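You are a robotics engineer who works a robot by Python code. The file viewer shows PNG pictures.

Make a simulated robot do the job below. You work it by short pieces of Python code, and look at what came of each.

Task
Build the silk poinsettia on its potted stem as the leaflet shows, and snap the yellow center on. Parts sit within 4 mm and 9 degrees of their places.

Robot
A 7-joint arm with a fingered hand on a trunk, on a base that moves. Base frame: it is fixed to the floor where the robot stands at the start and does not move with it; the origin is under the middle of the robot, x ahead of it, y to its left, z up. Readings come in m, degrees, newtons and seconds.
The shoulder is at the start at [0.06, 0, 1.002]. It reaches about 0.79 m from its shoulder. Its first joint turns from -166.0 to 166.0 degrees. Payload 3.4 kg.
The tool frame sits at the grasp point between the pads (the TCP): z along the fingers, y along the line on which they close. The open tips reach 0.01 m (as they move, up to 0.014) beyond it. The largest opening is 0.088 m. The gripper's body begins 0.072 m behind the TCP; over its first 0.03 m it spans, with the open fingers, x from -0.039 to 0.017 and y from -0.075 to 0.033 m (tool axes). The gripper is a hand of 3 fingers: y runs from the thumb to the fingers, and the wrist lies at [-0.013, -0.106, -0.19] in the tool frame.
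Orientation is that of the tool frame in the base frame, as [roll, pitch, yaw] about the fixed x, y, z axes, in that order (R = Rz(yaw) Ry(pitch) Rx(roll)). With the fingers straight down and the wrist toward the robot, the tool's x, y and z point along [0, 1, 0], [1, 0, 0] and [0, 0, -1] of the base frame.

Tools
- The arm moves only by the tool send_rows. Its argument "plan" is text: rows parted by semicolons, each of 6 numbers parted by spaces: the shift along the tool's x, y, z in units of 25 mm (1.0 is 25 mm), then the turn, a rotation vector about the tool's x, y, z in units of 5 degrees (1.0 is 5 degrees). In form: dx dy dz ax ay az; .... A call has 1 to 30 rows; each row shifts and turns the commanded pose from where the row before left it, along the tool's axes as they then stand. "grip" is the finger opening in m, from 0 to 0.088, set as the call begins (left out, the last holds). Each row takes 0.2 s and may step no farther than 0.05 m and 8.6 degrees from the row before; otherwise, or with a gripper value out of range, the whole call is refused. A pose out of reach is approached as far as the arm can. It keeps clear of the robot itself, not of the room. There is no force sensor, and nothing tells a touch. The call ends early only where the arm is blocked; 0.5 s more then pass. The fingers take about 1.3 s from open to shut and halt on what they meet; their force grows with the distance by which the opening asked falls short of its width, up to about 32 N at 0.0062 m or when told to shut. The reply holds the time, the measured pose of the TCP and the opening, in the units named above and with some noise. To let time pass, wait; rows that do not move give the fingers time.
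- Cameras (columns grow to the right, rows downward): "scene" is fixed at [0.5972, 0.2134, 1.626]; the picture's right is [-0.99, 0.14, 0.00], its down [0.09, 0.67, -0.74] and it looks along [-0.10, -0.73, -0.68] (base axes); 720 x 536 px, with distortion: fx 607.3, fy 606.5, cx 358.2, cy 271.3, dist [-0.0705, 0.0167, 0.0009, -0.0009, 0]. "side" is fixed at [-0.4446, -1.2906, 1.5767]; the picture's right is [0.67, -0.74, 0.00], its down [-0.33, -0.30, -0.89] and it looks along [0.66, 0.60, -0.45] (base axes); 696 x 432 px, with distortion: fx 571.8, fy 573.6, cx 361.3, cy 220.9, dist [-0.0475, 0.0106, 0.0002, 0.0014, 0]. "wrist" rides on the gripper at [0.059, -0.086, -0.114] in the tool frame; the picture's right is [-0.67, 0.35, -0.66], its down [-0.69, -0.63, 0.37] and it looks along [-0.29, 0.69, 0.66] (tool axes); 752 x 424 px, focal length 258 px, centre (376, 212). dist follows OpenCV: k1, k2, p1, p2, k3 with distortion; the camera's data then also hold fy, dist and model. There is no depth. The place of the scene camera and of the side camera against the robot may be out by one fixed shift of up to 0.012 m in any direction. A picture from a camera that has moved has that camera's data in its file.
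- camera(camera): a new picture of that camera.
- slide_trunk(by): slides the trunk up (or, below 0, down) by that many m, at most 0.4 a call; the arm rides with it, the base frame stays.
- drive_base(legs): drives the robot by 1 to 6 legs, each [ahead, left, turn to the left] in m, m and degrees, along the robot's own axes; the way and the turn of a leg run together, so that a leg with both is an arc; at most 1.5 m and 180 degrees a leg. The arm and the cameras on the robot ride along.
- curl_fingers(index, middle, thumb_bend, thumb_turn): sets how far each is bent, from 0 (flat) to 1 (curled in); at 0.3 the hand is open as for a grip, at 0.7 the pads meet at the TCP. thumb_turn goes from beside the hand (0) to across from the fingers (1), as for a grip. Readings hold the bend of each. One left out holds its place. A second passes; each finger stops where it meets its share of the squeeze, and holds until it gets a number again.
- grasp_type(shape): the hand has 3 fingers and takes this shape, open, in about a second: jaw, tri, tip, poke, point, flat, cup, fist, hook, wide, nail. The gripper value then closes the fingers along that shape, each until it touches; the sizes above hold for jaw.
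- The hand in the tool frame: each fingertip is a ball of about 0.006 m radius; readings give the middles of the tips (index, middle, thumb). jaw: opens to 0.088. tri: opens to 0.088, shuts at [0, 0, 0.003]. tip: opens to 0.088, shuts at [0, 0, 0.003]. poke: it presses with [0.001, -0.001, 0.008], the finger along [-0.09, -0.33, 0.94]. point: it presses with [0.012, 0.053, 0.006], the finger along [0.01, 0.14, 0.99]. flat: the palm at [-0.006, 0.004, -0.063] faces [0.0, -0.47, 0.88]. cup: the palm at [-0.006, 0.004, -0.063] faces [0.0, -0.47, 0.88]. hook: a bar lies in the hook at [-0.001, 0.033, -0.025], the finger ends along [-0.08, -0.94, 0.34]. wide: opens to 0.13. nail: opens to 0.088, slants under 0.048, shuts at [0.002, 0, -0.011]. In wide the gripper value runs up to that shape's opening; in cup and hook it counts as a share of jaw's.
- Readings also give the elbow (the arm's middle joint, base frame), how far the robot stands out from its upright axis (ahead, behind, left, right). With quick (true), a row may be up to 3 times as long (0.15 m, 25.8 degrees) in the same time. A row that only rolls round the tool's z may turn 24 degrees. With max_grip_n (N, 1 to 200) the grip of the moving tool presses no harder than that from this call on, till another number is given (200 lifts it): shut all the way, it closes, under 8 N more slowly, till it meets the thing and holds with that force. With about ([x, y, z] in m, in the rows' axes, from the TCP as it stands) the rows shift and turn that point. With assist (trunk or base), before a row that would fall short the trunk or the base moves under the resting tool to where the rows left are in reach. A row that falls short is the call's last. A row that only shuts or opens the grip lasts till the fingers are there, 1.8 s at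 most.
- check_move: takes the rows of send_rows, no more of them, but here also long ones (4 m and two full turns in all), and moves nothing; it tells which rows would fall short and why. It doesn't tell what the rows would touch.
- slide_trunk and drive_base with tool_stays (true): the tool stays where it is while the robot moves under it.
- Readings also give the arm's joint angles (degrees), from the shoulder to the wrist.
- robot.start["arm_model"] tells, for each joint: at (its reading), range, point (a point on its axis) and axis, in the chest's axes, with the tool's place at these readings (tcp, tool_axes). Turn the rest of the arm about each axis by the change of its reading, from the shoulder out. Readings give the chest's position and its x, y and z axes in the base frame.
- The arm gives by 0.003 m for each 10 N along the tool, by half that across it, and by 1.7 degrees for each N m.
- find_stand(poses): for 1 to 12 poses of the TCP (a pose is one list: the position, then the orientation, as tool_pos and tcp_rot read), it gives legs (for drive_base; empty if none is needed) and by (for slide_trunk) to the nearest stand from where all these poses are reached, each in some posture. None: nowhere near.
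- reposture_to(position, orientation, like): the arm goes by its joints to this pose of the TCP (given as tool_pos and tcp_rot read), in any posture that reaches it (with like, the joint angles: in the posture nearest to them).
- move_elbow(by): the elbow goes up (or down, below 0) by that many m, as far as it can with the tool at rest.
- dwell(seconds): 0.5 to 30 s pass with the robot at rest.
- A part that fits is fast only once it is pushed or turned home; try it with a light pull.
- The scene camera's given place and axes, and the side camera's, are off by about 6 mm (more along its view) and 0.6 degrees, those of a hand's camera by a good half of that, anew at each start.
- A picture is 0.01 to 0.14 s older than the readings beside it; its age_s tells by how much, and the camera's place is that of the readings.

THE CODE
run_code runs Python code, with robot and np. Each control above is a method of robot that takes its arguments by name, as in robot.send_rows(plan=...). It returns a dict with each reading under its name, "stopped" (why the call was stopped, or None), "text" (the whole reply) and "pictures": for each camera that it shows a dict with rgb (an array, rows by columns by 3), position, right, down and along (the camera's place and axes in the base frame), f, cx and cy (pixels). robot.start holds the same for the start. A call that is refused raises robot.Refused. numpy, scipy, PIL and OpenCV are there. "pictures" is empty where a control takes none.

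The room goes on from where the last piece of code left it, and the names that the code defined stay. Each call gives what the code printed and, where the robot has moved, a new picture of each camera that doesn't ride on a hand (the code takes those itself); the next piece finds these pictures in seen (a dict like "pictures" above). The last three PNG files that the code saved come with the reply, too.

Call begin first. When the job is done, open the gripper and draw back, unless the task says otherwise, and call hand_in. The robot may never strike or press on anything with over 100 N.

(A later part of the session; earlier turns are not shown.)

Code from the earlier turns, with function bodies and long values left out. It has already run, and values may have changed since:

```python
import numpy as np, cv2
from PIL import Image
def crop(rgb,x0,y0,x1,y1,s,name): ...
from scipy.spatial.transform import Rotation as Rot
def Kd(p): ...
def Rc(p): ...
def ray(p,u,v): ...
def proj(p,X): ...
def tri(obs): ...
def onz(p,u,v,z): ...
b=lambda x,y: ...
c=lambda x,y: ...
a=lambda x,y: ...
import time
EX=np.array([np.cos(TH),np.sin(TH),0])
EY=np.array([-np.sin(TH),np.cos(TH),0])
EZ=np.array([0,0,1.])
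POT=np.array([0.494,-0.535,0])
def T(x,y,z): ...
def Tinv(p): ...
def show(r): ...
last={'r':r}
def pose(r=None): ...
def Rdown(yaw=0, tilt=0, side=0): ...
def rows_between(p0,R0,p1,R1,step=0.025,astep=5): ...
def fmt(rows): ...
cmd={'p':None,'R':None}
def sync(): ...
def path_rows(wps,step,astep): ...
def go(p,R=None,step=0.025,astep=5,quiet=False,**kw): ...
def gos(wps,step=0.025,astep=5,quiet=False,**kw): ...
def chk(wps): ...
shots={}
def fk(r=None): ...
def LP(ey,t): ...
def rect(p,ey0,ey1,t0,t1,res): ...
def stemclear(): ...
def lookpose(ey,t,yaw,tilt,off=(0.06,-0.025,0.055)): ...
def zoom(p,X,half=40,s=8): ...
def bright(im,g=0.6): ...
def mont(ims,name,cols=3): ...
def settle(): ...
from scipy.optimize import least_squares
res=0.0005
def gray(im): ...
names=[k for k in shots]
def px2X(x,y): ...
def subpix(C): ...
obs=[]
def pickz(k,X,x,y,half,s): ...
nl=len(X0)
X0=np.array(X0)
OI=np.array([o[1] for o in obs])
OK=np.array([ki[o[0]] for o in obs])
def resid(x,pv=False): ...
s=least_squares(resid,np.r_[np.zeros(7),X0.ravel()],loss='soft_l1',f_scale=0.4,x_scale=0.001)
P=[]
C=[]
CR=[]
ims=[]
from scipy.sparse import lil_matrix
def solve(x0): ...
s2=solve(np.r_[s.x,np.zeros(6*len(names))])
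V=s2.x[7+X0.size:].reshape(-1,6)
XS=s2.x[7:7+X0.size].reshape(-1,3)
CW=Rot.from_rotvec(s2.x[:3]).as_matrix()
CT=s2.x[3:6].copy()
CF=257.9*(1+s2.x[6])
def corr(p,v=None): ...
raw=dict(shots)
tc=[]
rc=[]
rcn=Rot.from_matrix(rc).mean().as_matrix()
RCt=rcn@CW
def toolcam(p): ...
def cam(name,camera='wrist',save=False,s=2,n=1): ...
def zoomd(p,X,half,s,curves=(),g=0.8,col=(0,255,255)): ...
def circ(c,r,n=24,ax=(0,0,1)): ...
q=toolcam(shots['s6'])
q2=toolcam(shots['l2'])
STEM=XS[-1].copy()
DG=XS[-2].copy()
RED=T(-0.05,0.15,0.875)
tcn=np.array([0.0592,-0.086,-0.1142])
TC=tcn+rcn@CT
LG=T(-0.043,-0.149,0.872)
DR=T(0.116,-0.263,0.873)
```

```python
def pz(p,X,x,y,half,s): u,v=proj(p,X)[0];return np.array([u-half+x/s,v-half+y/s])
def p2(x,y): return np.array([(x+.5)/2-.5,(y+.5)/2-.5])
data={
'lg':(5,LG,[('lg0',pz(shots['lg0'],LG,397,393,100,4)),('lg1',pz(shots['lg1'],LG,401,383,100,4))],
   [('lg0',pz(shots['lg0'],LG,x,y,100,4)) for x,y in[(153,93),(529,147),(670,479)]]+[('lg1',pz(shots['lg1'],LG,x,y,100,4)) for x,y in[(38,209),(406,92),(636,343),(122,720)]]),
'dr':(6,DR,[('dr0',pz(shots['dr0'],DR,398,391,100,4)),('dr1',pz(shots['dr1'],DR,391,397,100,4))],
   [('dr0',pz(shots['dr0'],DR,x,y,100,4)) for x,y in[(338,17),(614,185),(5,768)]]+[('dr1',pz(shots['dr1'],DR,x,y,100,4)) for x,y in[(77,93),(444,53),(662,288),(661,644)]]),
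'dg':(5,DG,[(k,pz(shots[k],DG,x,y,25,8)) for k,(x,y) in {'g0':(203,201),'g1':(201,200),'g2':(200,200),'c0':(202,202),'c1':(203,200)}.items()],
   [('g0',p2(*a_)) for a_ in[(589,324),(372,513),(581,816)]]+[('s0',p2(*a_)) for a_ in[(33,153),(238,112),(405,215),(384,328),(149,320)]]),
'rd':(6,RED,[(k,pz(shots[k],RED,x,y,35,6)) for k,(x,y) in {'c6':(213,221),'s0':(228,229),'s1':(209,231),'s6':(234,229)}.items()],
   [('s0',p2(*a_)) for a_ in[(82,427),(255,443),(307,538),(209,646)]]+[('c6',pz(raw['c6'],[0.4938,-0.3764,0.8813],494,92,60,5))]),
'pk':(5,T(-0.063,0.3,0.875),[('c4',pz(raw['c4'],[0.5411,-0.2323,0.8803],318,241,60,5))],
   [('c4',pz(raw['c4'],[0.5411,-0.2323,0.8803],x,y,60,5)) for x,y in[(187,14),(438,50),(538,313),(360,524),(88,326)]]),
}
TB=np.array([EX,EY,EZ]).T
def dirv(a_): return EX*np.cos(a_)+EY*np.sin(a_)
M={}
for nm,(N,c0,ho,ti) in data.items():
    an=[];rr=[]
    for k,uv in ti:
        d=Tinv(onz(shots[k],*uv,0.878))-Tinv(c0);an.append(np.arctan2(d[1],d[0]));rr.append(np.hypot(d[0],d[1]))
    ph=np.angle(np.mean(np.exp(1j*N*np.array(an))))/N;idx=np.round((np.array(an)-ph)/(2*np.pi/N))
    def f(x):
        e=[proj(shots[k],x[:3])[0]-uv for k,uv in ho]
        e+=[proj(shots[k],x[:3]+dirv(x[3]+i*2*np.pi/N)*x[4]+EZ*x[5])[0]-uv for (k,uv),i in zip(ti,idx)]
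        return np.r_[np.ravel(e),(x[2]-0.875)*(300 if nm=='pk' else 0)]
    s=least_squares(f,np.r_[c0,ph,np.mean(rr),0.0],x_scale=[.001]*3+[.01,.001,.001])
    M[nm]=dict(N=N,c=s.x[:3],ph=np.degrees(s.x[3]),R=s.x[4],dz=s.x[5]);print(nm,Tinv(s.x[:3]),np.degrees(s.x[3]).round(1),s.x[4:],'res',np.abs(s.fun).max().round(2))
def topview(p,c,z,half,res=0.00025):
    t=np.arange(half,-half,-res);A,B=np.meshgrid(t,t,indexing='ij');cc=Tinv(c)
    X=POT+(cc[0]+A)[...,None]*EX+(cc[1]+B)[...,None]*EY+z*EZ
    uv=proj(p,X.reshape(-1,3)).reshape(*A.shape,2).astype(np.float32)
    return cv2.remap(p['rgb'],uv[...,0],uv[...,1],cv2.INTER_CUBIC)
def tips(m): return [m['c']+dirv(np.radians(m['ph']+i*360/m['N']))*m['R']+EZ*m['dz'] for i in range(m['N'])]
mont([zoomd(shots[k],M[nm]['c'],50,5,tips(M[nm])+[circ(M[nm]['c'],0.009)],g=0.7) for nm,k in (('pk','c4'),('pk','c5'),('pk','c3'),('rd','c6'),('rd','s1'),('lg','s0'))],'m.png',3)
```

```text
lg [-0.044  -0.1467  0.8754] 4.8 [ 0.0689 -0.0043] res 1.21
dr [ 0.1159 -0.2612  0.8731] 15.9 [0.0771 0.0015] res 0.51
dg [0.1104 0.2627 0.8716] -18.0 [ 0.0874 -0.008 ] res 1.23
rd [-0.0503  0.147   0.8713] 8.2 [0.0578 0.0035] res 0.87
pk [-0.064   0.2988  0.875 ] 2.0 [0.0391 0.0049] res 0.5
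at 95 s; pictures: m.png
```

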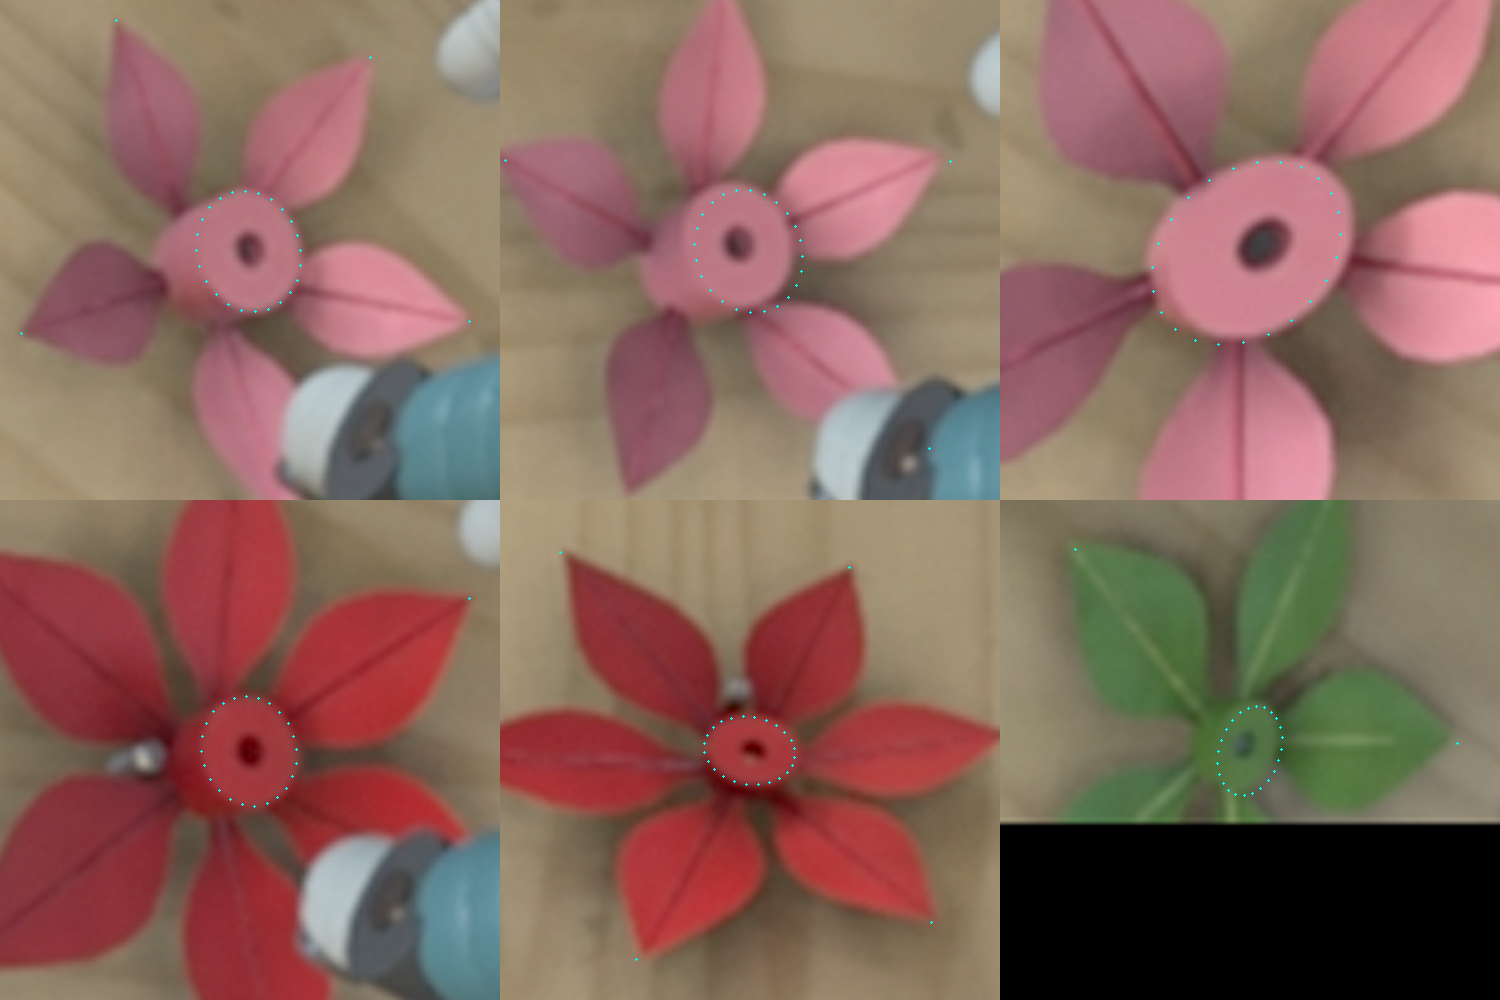

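```python
for k in ['lg0','lg1','dr0','dr1']:
    q=dict(shots[k]);q.update(position=q['o0'],right=q['R0'][:,0],down=q['R0'][:,1],along=q['R0'][:,2],f=257.9);raw[k]=q
names=[k for k in raw if k!='tmp']
Lp=XS[:-2];c_=Lp.mean(0);n_=np.linalg.svd(Lp-c_)[2][2];n_*=np.sign(n_[2]);print('plane',Tinv(c_),TB.T@n_,((Lp-c_)@n_).std())
e1=-EY-n_*(-EY@n_);e1/=np.linalg.norm(e1);e2=np.cross(e1,n_)
o_=LP(0.44,0.31);o_=o_-n_*((o_-c_)@n_)
planes={'L':(o_,e1,e2,(1750,650)),'T':(T(0.21,0.40,0.8585),-EY,-EX,(1600,700))}
def rectp(p,pl):
    o,e1,e2,(w,h)=planes[pl];R=Rc(p);K,_=Kd(p)
    H=K@R.T@np.c_[e1*res,e2*res,o-p['position']]
    im=cv2.warpPerspective(gray(p['rgb']),H,(w,h),flags=cv2.INTER_CUBIC|cv2.WARP_INVERSE_MAP)
    return cv2.GaussianBlur(im,(0,0),1.8)
def plX(pl,x,y): o,e1,e2,_=planes[pl];return o+e1*x*res+e2*y*res
def rectc(p,pl):
    o,e1,e2,(w,h)=planes[pl];R=Rc(p);K,_=Kd(p);H=K@R.T@np.c_[e1*res,e2*res,o-p['position']]
    return cv2.warpPerspective(p['rgb'],H,(w,h),flags=cv2.INTER_LINEAR|cv2.WARP_INVERSE_MAP)
# hand mask (static part of the wrist picture)
HM=np.zeros((424,752),np.uint8);cv2.fillPoly(HM,[np.array([[752,185],[640,225],[540,168],[465,155],[375,190],[352,245],[340,290],[308,340],[315,375],[380,362],[505,295],[590,400],[590,424],[752,424]])],1)
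HM=cv2.dilate(HM,np.ones((15,15),np.uint8))
def okpx(uv): return 15<uv[0]<737 and 15<uv[1]<409 and not HM[int(uv[1]),int(uv[0])]
RP={(k,pl):rectp(shots[k],pl) for k in names for pl in planes}
seeds=[]
for pl,refs in (('L',['l2','g0','l1','s0','s4','dr0','s3']),('T',['l1','s0','c3','s3','g0','lg0','dr0','dr1','c6','c4','s1','s2'])):
    for ref in refs:
        G=RP[ref,pl];C=rectc(shots[ref],pl).astype(int)
        if pl=='T':
            good=((C[...,0]>C[...,1])&(C[...,1]>C[...,2])&(C[...,0]<1.35*C[...,1])&(C[...,0]>1.25*C[...,2])&(C[...,0]>70))
        else: good=(C.sum(2)>0)&(C[...,2]-C[...,0]<22)
        good=cv2.erode(good.astype(np.uint8),np.ones((47,47),np.uint8));good[:45]=0;good[-45:]=0;good[:,:45]=0;good[:,-45:]=0
        cs=cv2.goodFeaturesToTrack(G,25 if pl=='T' else 120,0.1 if pl=='T' else 0.03,25,mask=good,blockSize=15)
        if cs is None: continue
        for x,y in cs[:,0].astype(int):
            X=plX(pl,x,y)
            if (X-shots[ref]['position'])@shots[ref]['along']<0.03 or not okpx(proj(shots[ref],X)[0]): continue
            if any(p_==pl and np.hypot(x-a_,y-b_)<25 for p_,_,a_,b_ in seeds): continue
            seeds.append((pl,ref,x,y))
def match(p,G,sd,rad=10):
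    pl,ref,x,y=sd;X=plX(pl,x,y)
    if (X-p['position'])@p['along']<0.03 or not okpx(proj(p,X)[0]): return None
    m=subpix(cv2.matchTemplate(G[y-20-rad:y+21+rad,x-20-rad:x+21+rad],RP[ref,pl][y-20:y+21,x-20:x+21],cv2.TM_CCOEFF_NORMED))
    if m and m[2]>(0.93 if pl=='L' else 0.88): return proj(p,plX(pl,x+m[0]-rad,y+m[1]-rad))[0]
old=[o for o in obs if o[1]==nl+1]
obs=[];X0=[];FS=[]
for sd in seeds:
    o=[(k,match(shots[k],RP[k,sd[0]],sd)) for k in names];o=[a_ for a_ in o if a_[1] is not None]
    if len(o)>=4:
        for k,uv in o: obs.append((k,len(X0),uv))
        X0.append(plX(sd[0],sd[2],sd[3]));FS.append(sd)
nf=len(X0);print(len(seeds),nf,sum(s_[0]=='T' for s_ in FS),{k:sum(o[0]==k for o in obs) for k in names})
data['pk'][2].extend([('c5',pz(shots['c5'],M['pk']['c'],238,243,50,5)),('c3',pz(shots['c3'],M['pk']['c'],264,244,50,5))])
data['lg'][2].append(('s0',pz(shots['s0'],M['lg']['c'],244,245,50,5)))
for nm in data:
    for k,uv in data[nm][2]: obs.append((k,len(X0),uv))
    X0.append(M[nm]['c'])
for k,_,uv in old: obs.append((k,len(X0),uv))
X0.append(STEM);X0=np.array(X0)
ki={k:i for i,k in enumerate(names)}
OP=np.array([raw[o[0]]['position'] for o in obs]);OR=np.array([Rc(raw[o[0]]) for o in obs]);OI=np.array([o[1] for o in obs]);OU=np.array([o[2] for o in obs]);OK=np.array([ki[o[0]] for o in obs])
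t0=time.time()
s3=least_squares(lambda x:resid(np.r_[x[:6],0,x[6:]],True),np.r_[s2.x[:6],X0.ravel(),np.zeros(6*len(names))],loss='soft_l1',f_scale=0.2,x_scale=0.001,max_nfev=15)
print(time.time()-t0,np.degrees(s3.x[:3]),s3.x[3:6]*1000,'med',np.median(abs(s3.fun)))
V=s3.x[6+X0.size:].reshape(-1,6);XS=s3.x[6:6+X0.size].reshape(-1,3)
print(np.degrees(V[:,:3]).std(0),V[:,3:].std(0)*1000)
for nm,x in zip(list(data)+['stem'],XS[nf:]): print(nm,Tinv(x))
tz=np.array([Tinv(XS[i]) for i in range(nf) if FS[i][0]=='T']);print('tray z',np.percentile(tz[:,2],[10,25,50,75,90]))
```

```text
plane [0.2957 0.2064 0.9668] [-0.8664  0.0026  0.4994] 0.0012079233665608308
236 215 42 {'l1': 99, 'l2': 97, 'l3': 45, 'l4': 49, 'l5': 68, 'l6': 74, 'g0': 67, 'g1': 45, 'g2': 103, 'c0': 88, 'c1': 69, 'c2': 70, 'c3': 92, 'c4': 97, 'c5': 80, 'c6': 76, 's0': 117, 's1': 102, 's2': 91, 's3': 105, 's4': 138, 's5': 89, 's6': 109, 'lg0': 41, 'lg1': 96, 'dr0': 48, 'dr1': 20}
21.08570885658264 [ 0.144  -0.0381 -0.0182] [-2.7102  0.2957  2.9299] med 0.06548438452775684
[0.02   0.0274 0.0278] [0.6988 0.4579 0.4101]
lg [-0.044  -0.1463  0.875 ]
dr [ 0.1162 -0.261   0.8731]
dg [0.1104 0.2629 0.8716]
rd [-0.0501  0.1471  0.8714]
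pk [-0.0632  0.2991  0.8748]
stem [0.012  0.0039 1.0765]
tray z [0.8583 0.8585 0.8587 0.8588 0.8589]
at 95 s; pictures: none, as the robot has not moved
```

```python
CW=Rot.from_rotvec(s3.x[:3]).as_matrix();CT=s3.x[3:6].copy();CF=257.9
for k,v in zip(names,V): shots[k]=corr(raw[k],v)
TC=tcn+rcn@CT;RCt=rcn@CW
MAP=XS[:nf].copy();STEM=XS[-1].copy()
for nm,x in zip(data,XS[nf:]): M[nm]['c']=x.copy()
def loc(p,verbose=False):
    G={pl:rectp(p,pl) for pl in planes};o=[(i,match(p,G[sd[0]],sd)) for i,sd in enumerate(FS)];o=[a_ for a_ in o if a_[1] is not None]
    if len(o)<8: print('loc: few',len(o));return p
    X=MAP[[a_[0] for a_ in o]];U=np.array([a_[1] for a_ in o]);R=Rc(p)
    def f(v):
        Xc=(X-p['position']-v[3:])@(R@Rot.from_rotvec(v[:3]).as_matrix())
        return np.r_[(Xc[:,:2]/Xc[:,2:]*CF+[376,212]-U).ravel(),v[:3]/0.0006*0.12,v[3:]/0.0007*0.12]
    s=least_squares(f,np.zeros(6),loss='soft_l1',f_scale=0.15,x_scale=0.001)
    R=R@Rot.from_rotvec(s.x[:3]).as_matrix();q=dict(p);q.update(position=p['position']+s.x[3:],right=R[:,0],down=R[:,1],along=R[:,2])
    if verbose: print('loc n',len(o),'med',np.median(abs(s.fun)).round(2),'d mm',(TB.T@s.x[3:]*1000).round(2))
    return q
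def toolpose(p):
    R=Rc(p)@RCt.T;return p['position']-R@TC,R
def look(name,n=2,save=False,verbose=True):
    p=loc(cam(name,n=n,save=save),verbose);shots[name]=p
    t,R=toolpose(p)
    if verbose: print(name,'tool(true)',(Tinv(t)*1000).round(2),'vs cmd',(TB.T@(t-cmd['p'])*1000).round(2),'rot vs cmd',np.degrees(TB.T@Rot.from_matrix(R@cmd['R'].T).as_rotvec()).round(2))
    return p
for k in ['g0','c4','c6','s0','s1','s2','s6','lg0','dr1']:
    t,R=toolpose(shots[k]);print(k,(Tinv(t)*1000).round(1),(Tinv(shots[k]['pose'][0])*1000).round(1))
def leafview(p,m,i,z0,res=0.00025):
    a_=np.radians(m['ph']+i*360/m['N']);d=dirv(a_);w=dirv(a_+np.pi/2)
    r_=np.arange(0,0.095,res);t=np.arange(0.025,-0.025,-res);Rr,Tt=np.meshgrid(r_,t)
    X=m['c']+Rr[...,None]*d+Tt[...,None]*w+(z0+(m['dz']-z0)*(Rr-0.009)/(m['R']-0.009))[...,None]*EZ
    uv=proj(p,X.reshape(-1,3)).reshape(*Rr.shape,2).astype(np.float32)
    return bright(cv2.remap(p['rgb'],uv[...,0],uv[...,1],cv2.INTER_CUBIC),0.7)
ims=[]
for nm,k,z0 in (('dg','l1',-0.010),('dg','g0',-0.010),('lg','lg1',-0.013),('dr','dr1',-0.011),('rd','s1',-0.010),('pk','c5',-0.013)):
    ims+=[leafview(shots[k],M[nm],i,z0) for i in range(4)]
mont(ims,'m.png',4)
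```

```text
g0 [ 97.4 260.2 921.8] [ 97.9 259.3 922.4]
c4 [-75.  298.5 927.9] [-73.4 298.7 928.5]
c6 [-61.6 161.5 946.5] [-61.3 160.8 948.6]
s0 [  -0.7    3.4 1123.9] [   0.1    2.2 1124.7]
s1 [   0.9    1.9 1113. ] [   0.8    0.7 1114.4]
s2 [  -0.1    3.2 1113.2] [   0.5    1.7 1114.7]
s6 [   0.8    2.  1098.7] [   1.4    1.3 1099.7]
lg0 [ -44.8 -156.   940.4] [ -45.1 -158.6  940.8]
dr1 [ 115.5 -261.7  941.5] [ 115.7 -264.4  942.7]
at 95 s; pictures: m.png
```

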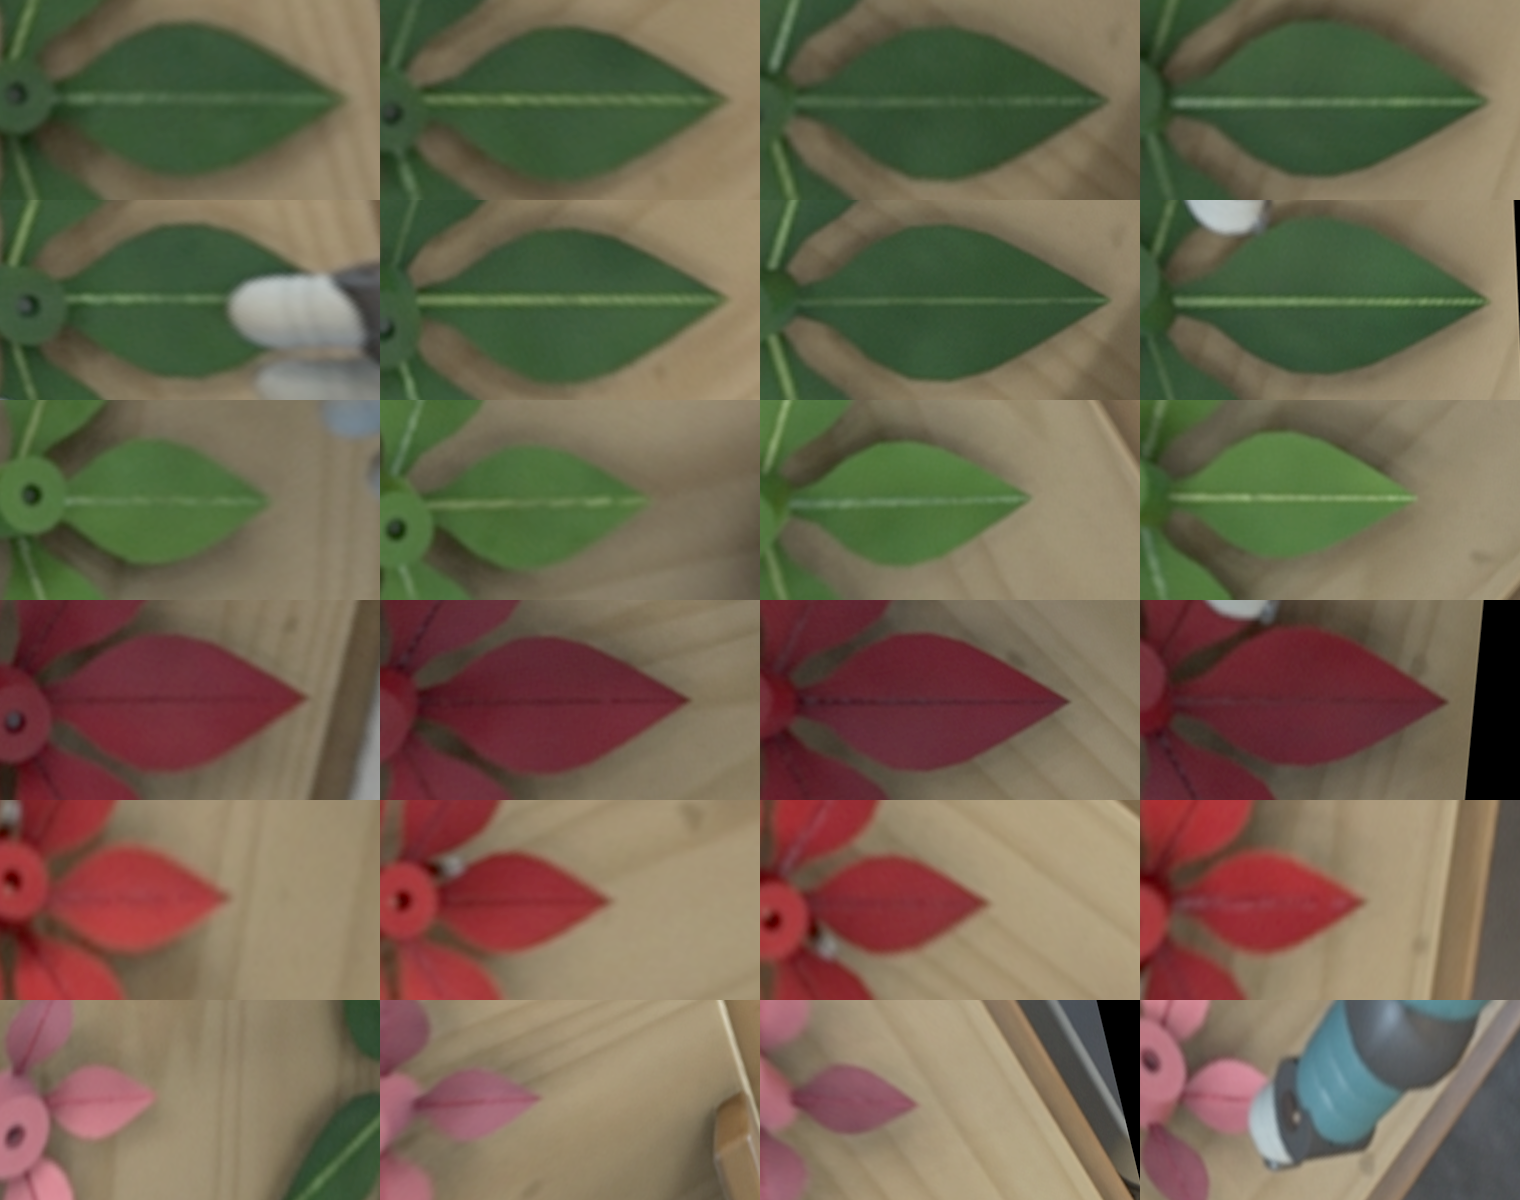

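```python
from scipy.ndimage import map_coordinates, gaussian_filter
SK=np.array([0.0,0.1,0.2,0.3,0.4,0.5,0.6,0.7,0.8,0.9,1.0])
PROF=np.array([0.12,0.33,0.66,0.9,1.0,0.99,0.88,0.69,0.47,0.24,0.0])
SS=np.linspace(0.12,0.94,20)
def outline(m,ss=SS):
    # part frame: origin hub top centre, z up, leaf 0 along x
    w=np.interp(ss,SK,m['w']);r_=0.009+ss*(m['R']-0.009);z=m['z0']+ss*(m['dz']-m['z0'])+m['fold']*w
    out=[];sg=[]
    for i in range(m['N']):
        a_=2*np.pi*i/m['N'];ca,sa=np.cos(a_),np.sin(a_)
        for s_ in (1,-1):
            out.append(np.c_[r_*ca-s_*w*sa,r_*sa+s_*w*ca,z]);sg+= [s_]*len(ss)
    return np.vstack(out),np.array(sg)
def pj(p,X):
    Xc=(np.atleast_2d(X)-p['position'])@Rc(p)
    if 'dist' in p: return proj(p,X)
    return Xc[:,:2]/Xc[:,2:]*p['f']+[p['cx'],p['cy']]
def isleaf(nm,c):
    r_,g_,b_=c.T
    if nm in('dg','lg'): return (g_>1.15*r_)&(g_>1.15*b_)
    if nm=='pk': return (r_>1.3*g_)&(b_>0.98*g_)
    return (r_>1.9*g_)
def edges(p,nm,m,c,R,rad=4):
    P,sg=outline(m);P2,_=outline(m,SS+0.01);X=c+P@R.T;uv=pj(p,X);t=pj(p,c+P2@R.T)-uv;t/=np.linalg.norm(t,axis=1)[:,None]
    Pm=P.copy().reshape(m['N'],2,-1,3);Pm[:]=Pm.mean(1,keepdims=True);um=pj(p,c+Pm.reshape(-1,3)@R.T)
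    n=np.c_[-t[:,1],t[:,0]];n*=np.sign(((uv-um)*n).sum(1))[:,None]
    d=np.arange(-rad-3,rad+3.01,0.25);Q=uv[:,None]+d[None,:,None]*n[:,None]
    if 'sm' not in p: p['sm']=gaussian_filter(p['rgb'].astype(float),(0.7,0.7,0))
    I=np.stack([map_coordinates(p['sm'][...,k],[Q[...,1],Q[...,0]],order=1,cval=np.nan) for k in range(3)],-1)
    g=np.linalg.norm(I[:,4:]-I[:,:-4],axis=2);dd=d[2:-2];g[:,np.abs(dd)>rad]=0;g=gaussian_filter(np.nan_to_num(g),(0,2))
    j=g.argmax(1);ar=np.arange(len(j));j=np.clip(j,1,len(dd)-2)
    den=g[ar,j-1]-2*g[ar,j]+g[ar,j+1];off=dd[j]+0.125*(g[ar,j-1]-g[ar,j+1])/np.where(den==0,-1,den)
    ins=I[ar,np.clip(j+2-10,0,len(d)-1)]
    ok=(g[ar,j]>5)&(np.abs(off)<rad-0.6)&isleaf(nm,np.nan_to_num(ins))&~np.isnan(I).any((1,2))&((X-p['position'])@p['along']>0.03)
    return np.where(ok)[0],(uv+off[:,None]*n)[ok],n[ok]
def Rpart(ph,tx=0,ty=0): return TB@Rot.from_rotvec([tx,ty,0]).as_matrix()@Rot.from_rotvec([0,0,np.radians(ph)]).as_matrix()
VW={'dg':['g0','g1','g2','c0','c1','c2','l1','s0'],'lg':['lg0','lg1','s0','s2','s5'],'dr':['dr0','dr1','s2'],'rd':['c6','s0','s1','s6'],'pk':['c3','c4','c5']}
Wd={'dg':0.0195,'lg':0.015,'dr':0.017,'rd':0.0123,'pk':0.0088}
for nm,m in M.items():
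    m.update(w=PROF*Wd[nm],z0=0.8587+0.003-m['c'][2],fold=0.0,tx=0,ty=0)
    for it in range(4):
        E=[(k,*edges(shots[k],nm,m,m['c'],Rpart(m['ph'],m['tx'],m['ty']),4 if it<2 else 2.5)) for k in VW[nm]]
        def un(x):
            q=dict(m);q.update(c=x[:3],ph=x[3],tx=x[4],ty=x[5],R=x[6],dz=x[7],z0=x[8],fold=x[9],w=np.r_[m['w'][0],x[10:19],0]);return q
        def f(x):
            q=un(x);X=q['c']+outline(q)[0]@Rpart(q['ph'],q['tx'],q['ty']).T
            e=[((pj(shots[k],X[i])-u)*n).sum(1) for k,i,u,n in E if len(i)]
            e+=[3*(pj(shots[k],q['c'])[0]-uv) for k,uv in data[nm][2]]
            e+=[[(x[6]-m['R'])*1000]]
            return np.concatenate(e)
        s=least_squares(f,np.r_[m['c'],m['ph'],m['tx'],m['ty'],m['R'],m['dz'],m['z0'],m['fold'],m['w'][1:10]],loss='soft_l1',f_scale=0.3,x_scale='jac')
        m.update(un(s.x))
    print(nm,(Tinv(m['c'])*1000).round(1),'ph',round(m['ph'],1),'tilt',np.degrees([m['tx'],m['ty']]).round(2),'R,dz,z0',np.round([m['R']*1000,m['dz']*1000,m['z0']*1000,m['fold']],2),(m['w']*1000).round(1),len(s.fun),np.median(abs(s.fun)).round(2))
def drawpart(m,c,R): return [c+outline(m)[0]@R.T,circ(c,0.009,24,R[:,2]),circ(c,0.0027,10,R[:,2])]
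mont([zoomd(shots[k],M[nm]['c'],70,4,drawpart(M[nm],M[nm]['c'],Rpart(M[nm]['ph'],M[nm]['tx'],M[nm]['ty'])),g=0.7) for nm,k in (('pk','c4'),('dg','g1'),('dr','dr0'),('rd','c6'),('lg','lg0'),('lg','s0'))],'m.png',3)
```

```text
lg [ -42.6 -146.3  871.6] ph 5.0 tilt [-0.05 -0.08] R,dz,z0 [ 70.11  -3.9  -10.04   0.12] [ 1.8  4.8  9.8 13.6 15.6 15.5 14.1 11.1  7.6  4.   0. ] 814 0.24
dr [ 116.9 -261.2  871.5] ph 15.9 tilt [0.14 0.19] R,dz,z0 [ 77.95   1.47 -10.25   0.13] [ 2.   5.2 10.9 15.1 17.2 17.1 15.5 12.4  8.4  4.2  0. ] 572 0.13
dg [110.7 262.8 871.2] ph -18.0 tilt [0.05 0.15] R,dz,z0 [ 88.13  -8.56 -10.02   0.13] [ 2.3  5.6 12.  16.9 19.5 19.4 17.6 14.   9.6  4.9  0. ] 1505 0.16
rd [-50.  146.9 871.5] ph 8.4 tilt [0.07 0.08] R,dz,z0 [57.74  4.46 -9.53  0.11] [ 1.5  4.3  8.4 11.2 12.9 12.8 11.5  9.2  6.2  3.2  0. ] 885 0.23
pk [-62.2 298.  871.5] ph 1.9 tilt [-0.35 -0.29] R,dz,z0 [ 40.21   5.45 -10.24   0.11] [1.1 2.9 5.9 8.  9.  8.8 7.9 6.3 4.2 2.1 0. ] 570 0.15
at 95 s; pictures: m.png
```

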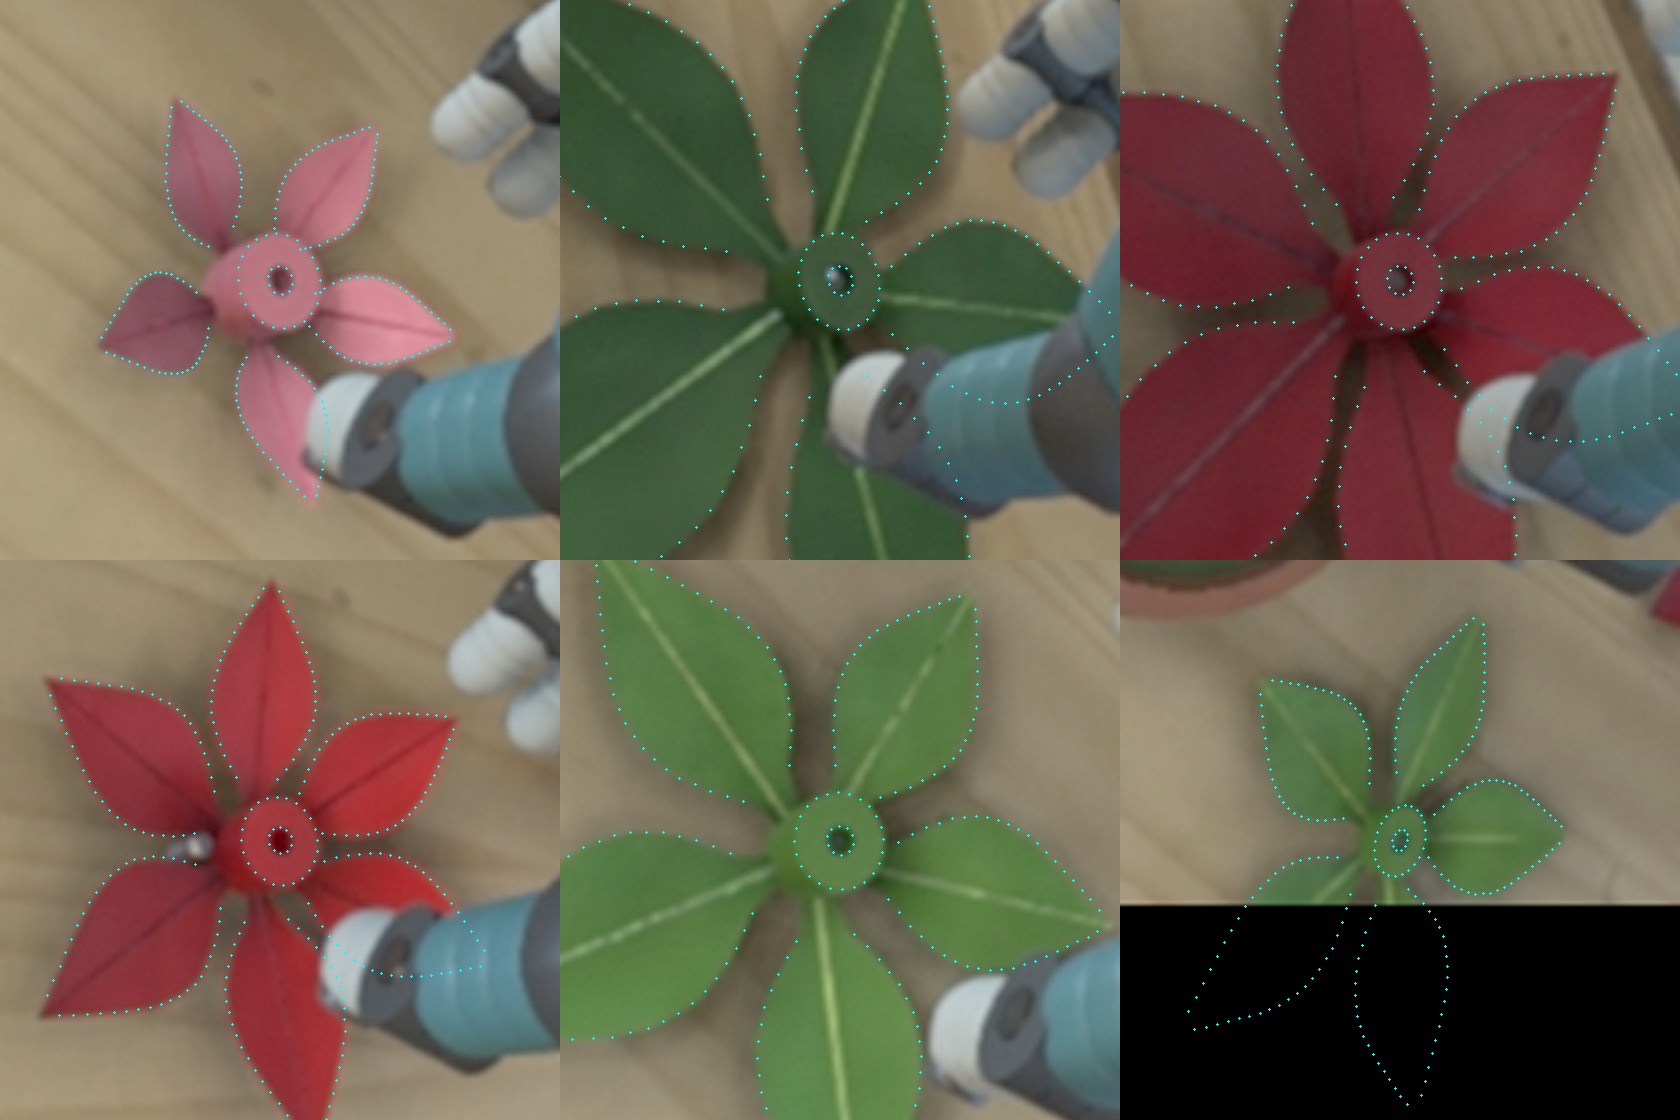

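```python
def stem_edges(p,top,ax,ds,rad=0.0024):
    X=top-np.outer(ds,ax);out=[]
    if 'sm' not in p: p['sm']=gaussian_filter(p['rgb'].astype(float),(0.7,0.7,0))
    for d_,x in zip(ds,X):
        n3=np.cross(ax,x-p['position']);n3/=np.linalg.norm(n3)
        for sg in(1,-1):
            uv=pj(p,x+sg*rad*n3)[0];t=pj(p,x+sg*rad*n3+ax*0.001)[0]-uv;t/=np.linalg.norm(t);n=np.array([-t[1],t[0]]);n*=np.sign((uv-pj(p,x)[0])@n)
            d=np.arange(-3,3.01,0.25);Q=uv+d[:,None]*n
            I=np.stack([map_coordinates(p['sm'][...,k],[Q[:,1],Q[:,0]],order=1) for k in range(3)],-1)
            ch=(I[:,1]-I[:,0])   # greenness
            a0,a1=ch[:4].mean(),ch[-3:].mean()
            if a0-a1<15: continue
            j=np.where(ch<(a0+a1)/2)[0][0]
            if j==0: continue
            off=d[j-1]+0.25*(ch[j-1]-(a0+a1)/2)/(ch[j-1]-ch[j]);out.append((d_,sg,uv+off*n,n))
    return out
SV=['s0','s1','s2','s3','s4','s5','s6'];ax=EZ.copy();top=STEM.copy()
for it in range(2):
    E=[(k,e) for k in SV for e in stem_edges(shots[k],top,ax,np.arange(0.004,0.055,0.003))]
    def f(x):
        a_=np.array([x[2],x[3],1.]);a_/=np.linalg.norm(a_);e=[]
        for k,(d_,sg,u,n) in E:
            X=np.r_[x[:2],STEM[2]]-a_*d_;n3=np.cross(a_,X-shots[k]['position']);n3/=np.linalg.norm(n3);e.append((pj(shots[k],X+sg*x[4]*n3)[0]-u)@n)
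        return np.array(e)
    s=least_squares(f,np.r_[top[:2],0,0,0.0024],loss='soft_l1',f_scale=0.3,x_scale='jac');top=np.r_[s.x[:2],STEM[2]];ax=np.array([s.x[2],s.x[3],1.])
    print(Tinv(top)*1000,np.degrees(s.x[2:4]),s.x[4],len(E),np.median(abs(s.fun)))
STEM=top
mont([zoomd(shots[k],STEM-EZ*0.04,55,4,[circ(STEM,0.0024,12),circ(STEM-EZ*0.072,0.0024,12),circ(STEM-EZ*0.072,0.009)]) for k in('s1','s2','s4','s6','s3','s5')],'m.png',3)
for sh in('jaw','tri'):
    r=robot.grasp_type(shape=sh)
    for g_ in(0.03,0.024,0.018,0.012):
        r=robot.send_rows(plan='0 0 0 0 0 0',grip=g_);r=robot.dwell(seconds=0.5);last['r']=r;print(sh,g_,r['grip_width'],r['fingertips'])
        if g_==0.018: cam(sh)
Image.fromarray(np.hstack([zoomd(toolcam(x),[0,0,0],70,5,[circ(t,0.006,24,t-TC) for t in x['tips']]) for x in(shots['jaw'],shots['tri'])])).save('f.png')
```

```text
[  12.3411    3.4844 1076.548 ] [-0.0271 -0.0721] 0.002617053754544756 230 0.21222821995345492
[  12.4474    3.374  1076.548 ] [ 0.001  -0.1197] 0.0026339029833801473 230 0.21443638550109137
jaw 0.03 0.0301 [[0.0047, 0.0198, 0.0028], [-0.0097, 0.0205, 0.0026], [0.0, -0.0217, 0.0031]]
jaw 0.024 0.0231 [[0.0052, 0.0169, 0.0027], [-0.0092, 0.0183, 0.0032], [-0.0001, -0.0179, 0.002]]
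jaw 0.018 0.018 [[0.0047, 0.0142, 0.0032], [-0.0089, 0.0158, 0.0032], [0.0001, -0.0153, 0.0021]]
jaw 0.012 0.012 [[0.0054, 0.0123, 0.0039], [-0.0089, 0.0118, 0.0033], [0.0004, -0.0123, 0.0021]]
tri 0.03 0.0297 [[0.0075, 0.0214, 0.0039], [-0.0082, 0.0205, 0.0031], [-0.0005, -0.022, 0.0031]]
tri 0.024 0.0253 [[0.0062, 0.0179, 0.0027], [-0.0077, 0.0175, 0.0027], [-0.0004, -0.0178, 0.0019]]
tri 0.018 0.0198 [[0.0079, 0.0148, 0.003], [-0.0063, 0.0149, 0.0031], [-0.0004, -0.0164, 0.0015]]
tri 0.012 0.0129 [[0.0073, 0.0118, 0.004], [-0.0072, 0.0118, 0.0031], [0.0001, -0.0126, 0.002]]
at 111 s; pictures: scene, side, m.png, f.png
```

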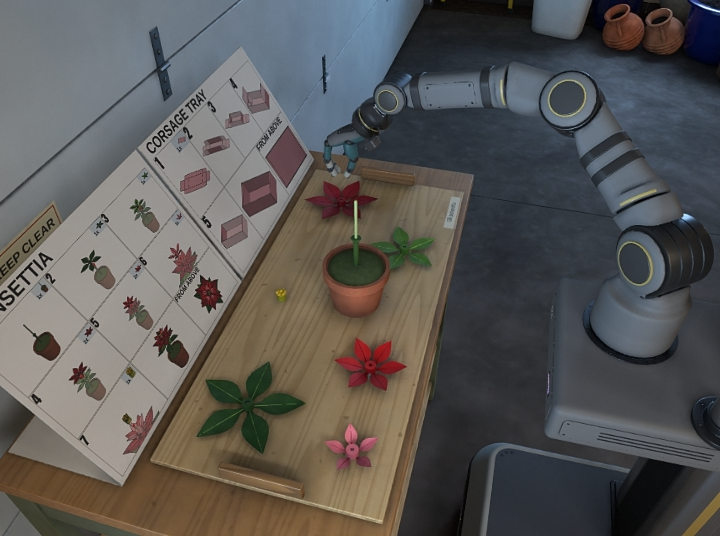

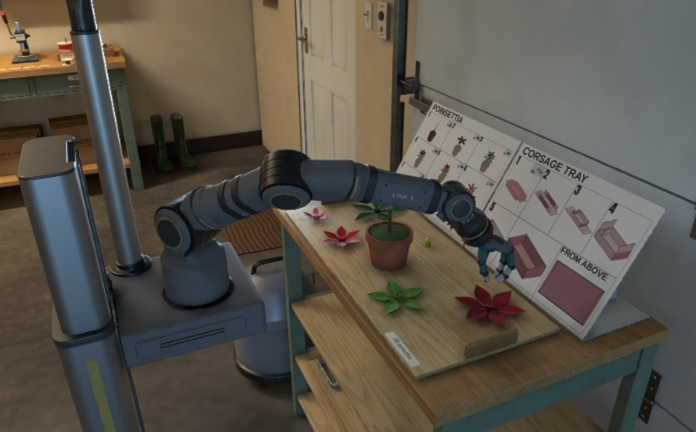

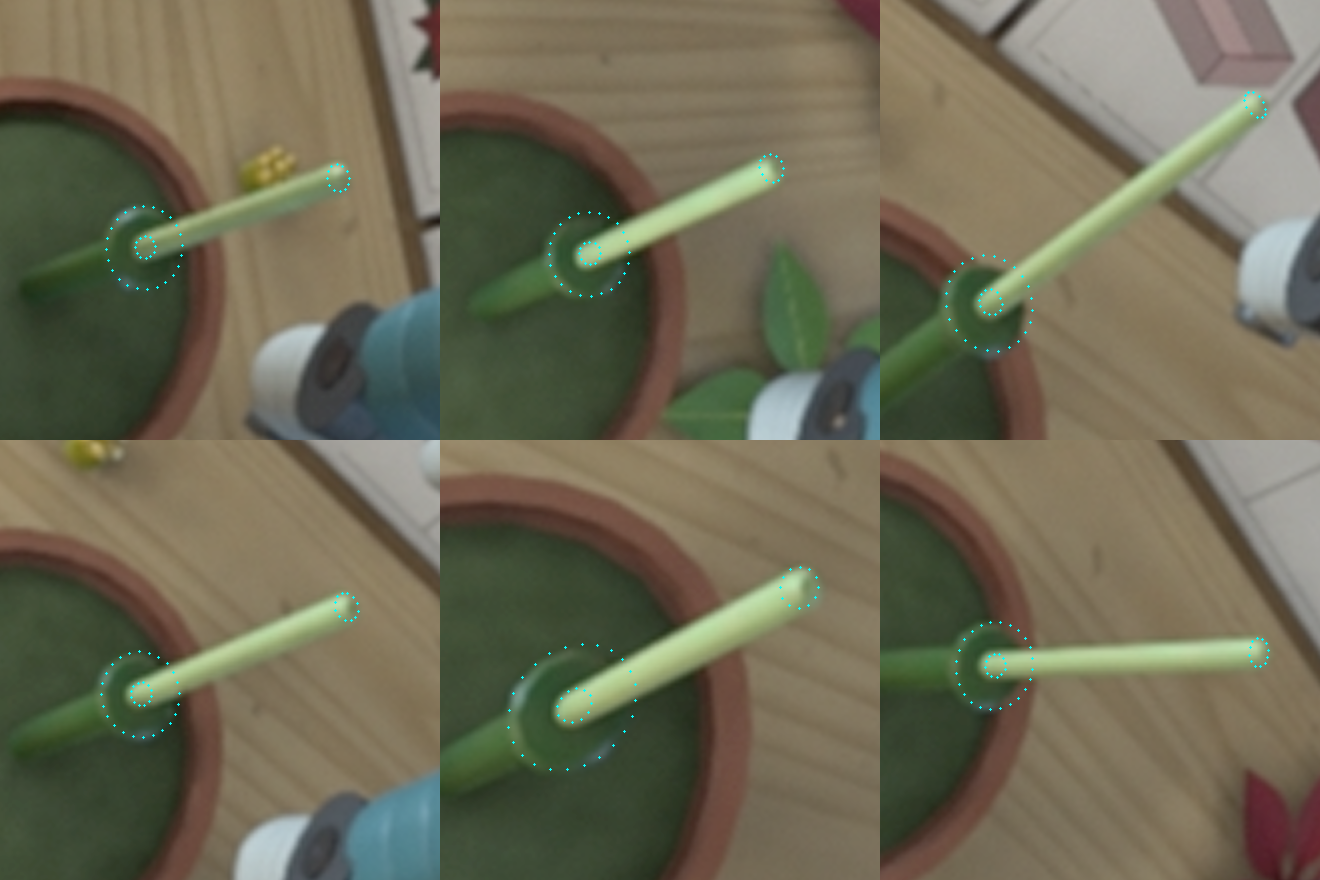

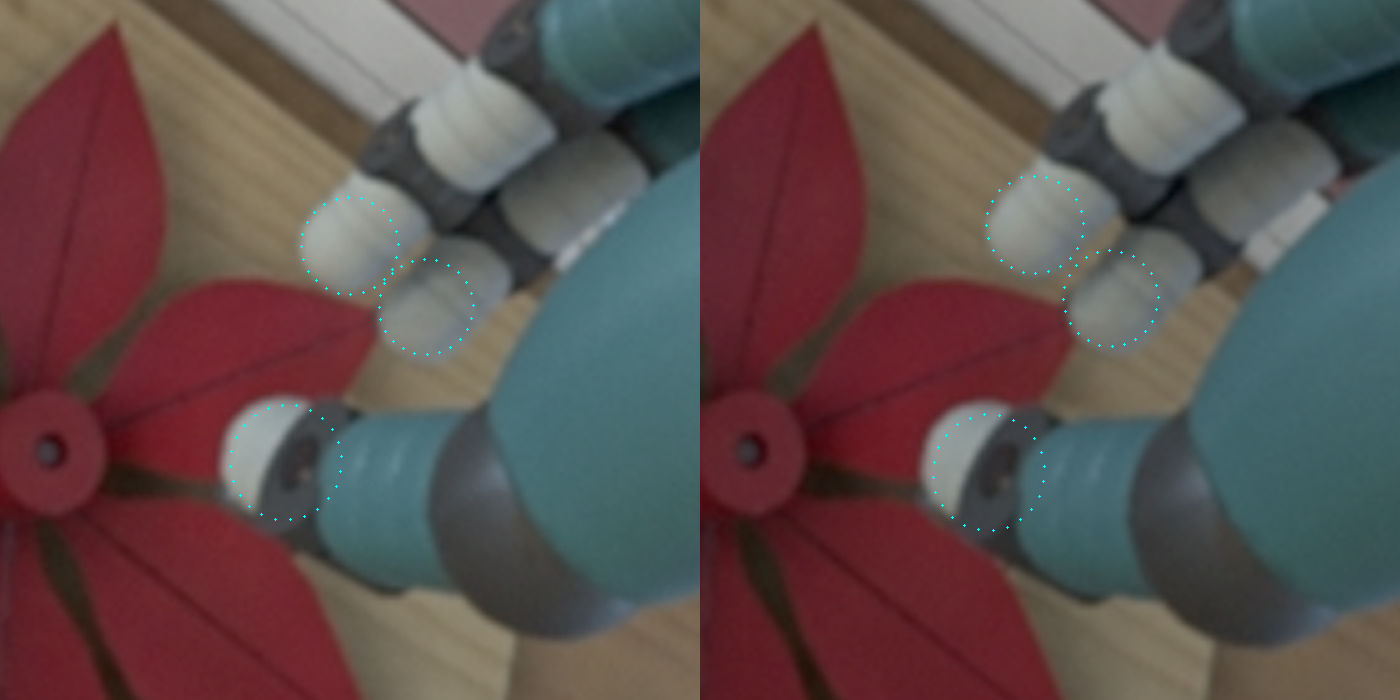

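```python
STEM=T(0.0122,0.00365,1.0765)
def mv(d,**kw): return go(cmd['p']+TB@np.array(d,float),None,**kw)
go(T(0.08,-0.24,1.15),Rdown(-10,0),grip=0.028)
go(T(0.08,0.26,1.15),Rdown(-18,0));print(fk(),stemclear())
c=M['dg']['c'];R=Rdown(-18,0)
go(c+EZ*0.13,R);print(stemclear())
go(c+EZ*0.025-R@[0,0.001,0],R);print(stemclear(),fk());settle()
p=look('h1',save=True)
```

```text
at [ 0.0792 -0.2391  1.1507] err mm [-0.8  0.9  0.7] deg [-0.17  0.11 -0.3 ] grip 0.0289 j [54.3, 40.1, 52.9, 50.8, -28.5, 63.7, -5.1]
at [0.0816 0.2605 1.149 ] err mm [ 1.6  0.5 -1. ] deg [-0.23  0.2  -0.2 ] grip 0.0289 j [-28.6, 55.8, 38.8, 14.0, -64.5, 90.4, 50.2]
[[-0.4421 -0.0054  0.9156]
 [-0.442  -0.0052  1.0691]
 [-0.3853  0.0261  1.1129]
 [-0.2506  0.1251  1.1931]
 [-0.1754  0.1601  1.2577]
 [-0.0229  0.281   1.3398]
 [ 0.017   0.2676  1.2838]
 [ 0.0815  0.2593  1.1499]] 0.281
at [0.1124 0.2626 0.9982] err mm [ 1.7 -0.2 -3. ] deg [-0.15  0.13 -0.2 ] grip 0.0289 j [-16.3, 54.6, 36.6, 49.2, -64.4, 68.1, 70.8]
0.238
at [0.1131 0.2625 0.8959] err mm [ 3.3 -0.6 -0.3] deg [-0.23  0.2  -0.2 ] grip 0.0289 j [-17.0, 60.2, 30.5, 57.7, -68.2, 57.0, 81.9]
0.211 [[-0.441  -0.0046  0.9135]
 [-0.4409 -0.0044  1.067 ]
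 [-0.3761  0.0158  1.1057]
 [-0.2162  0.0839  1.1705]
 [-0.1314  0.1453  1.1619]
 [ 0.008   0.2838  1.0843]
 [ 0.048   0.2703  1.0284]
 [ 0.1125  0.2617  0.8945]]
loc n 83 med 0.07 d mm [-0.07  0.72 -0.1 ]
h1 tool(true) [111.22 263.54 894.38] vs cmd [ 1.46  0.43 -1.84] rot vs cmd [-0.28 -0.07 -0.24]
at 123 s; pictures: scene, side, h1.png
```

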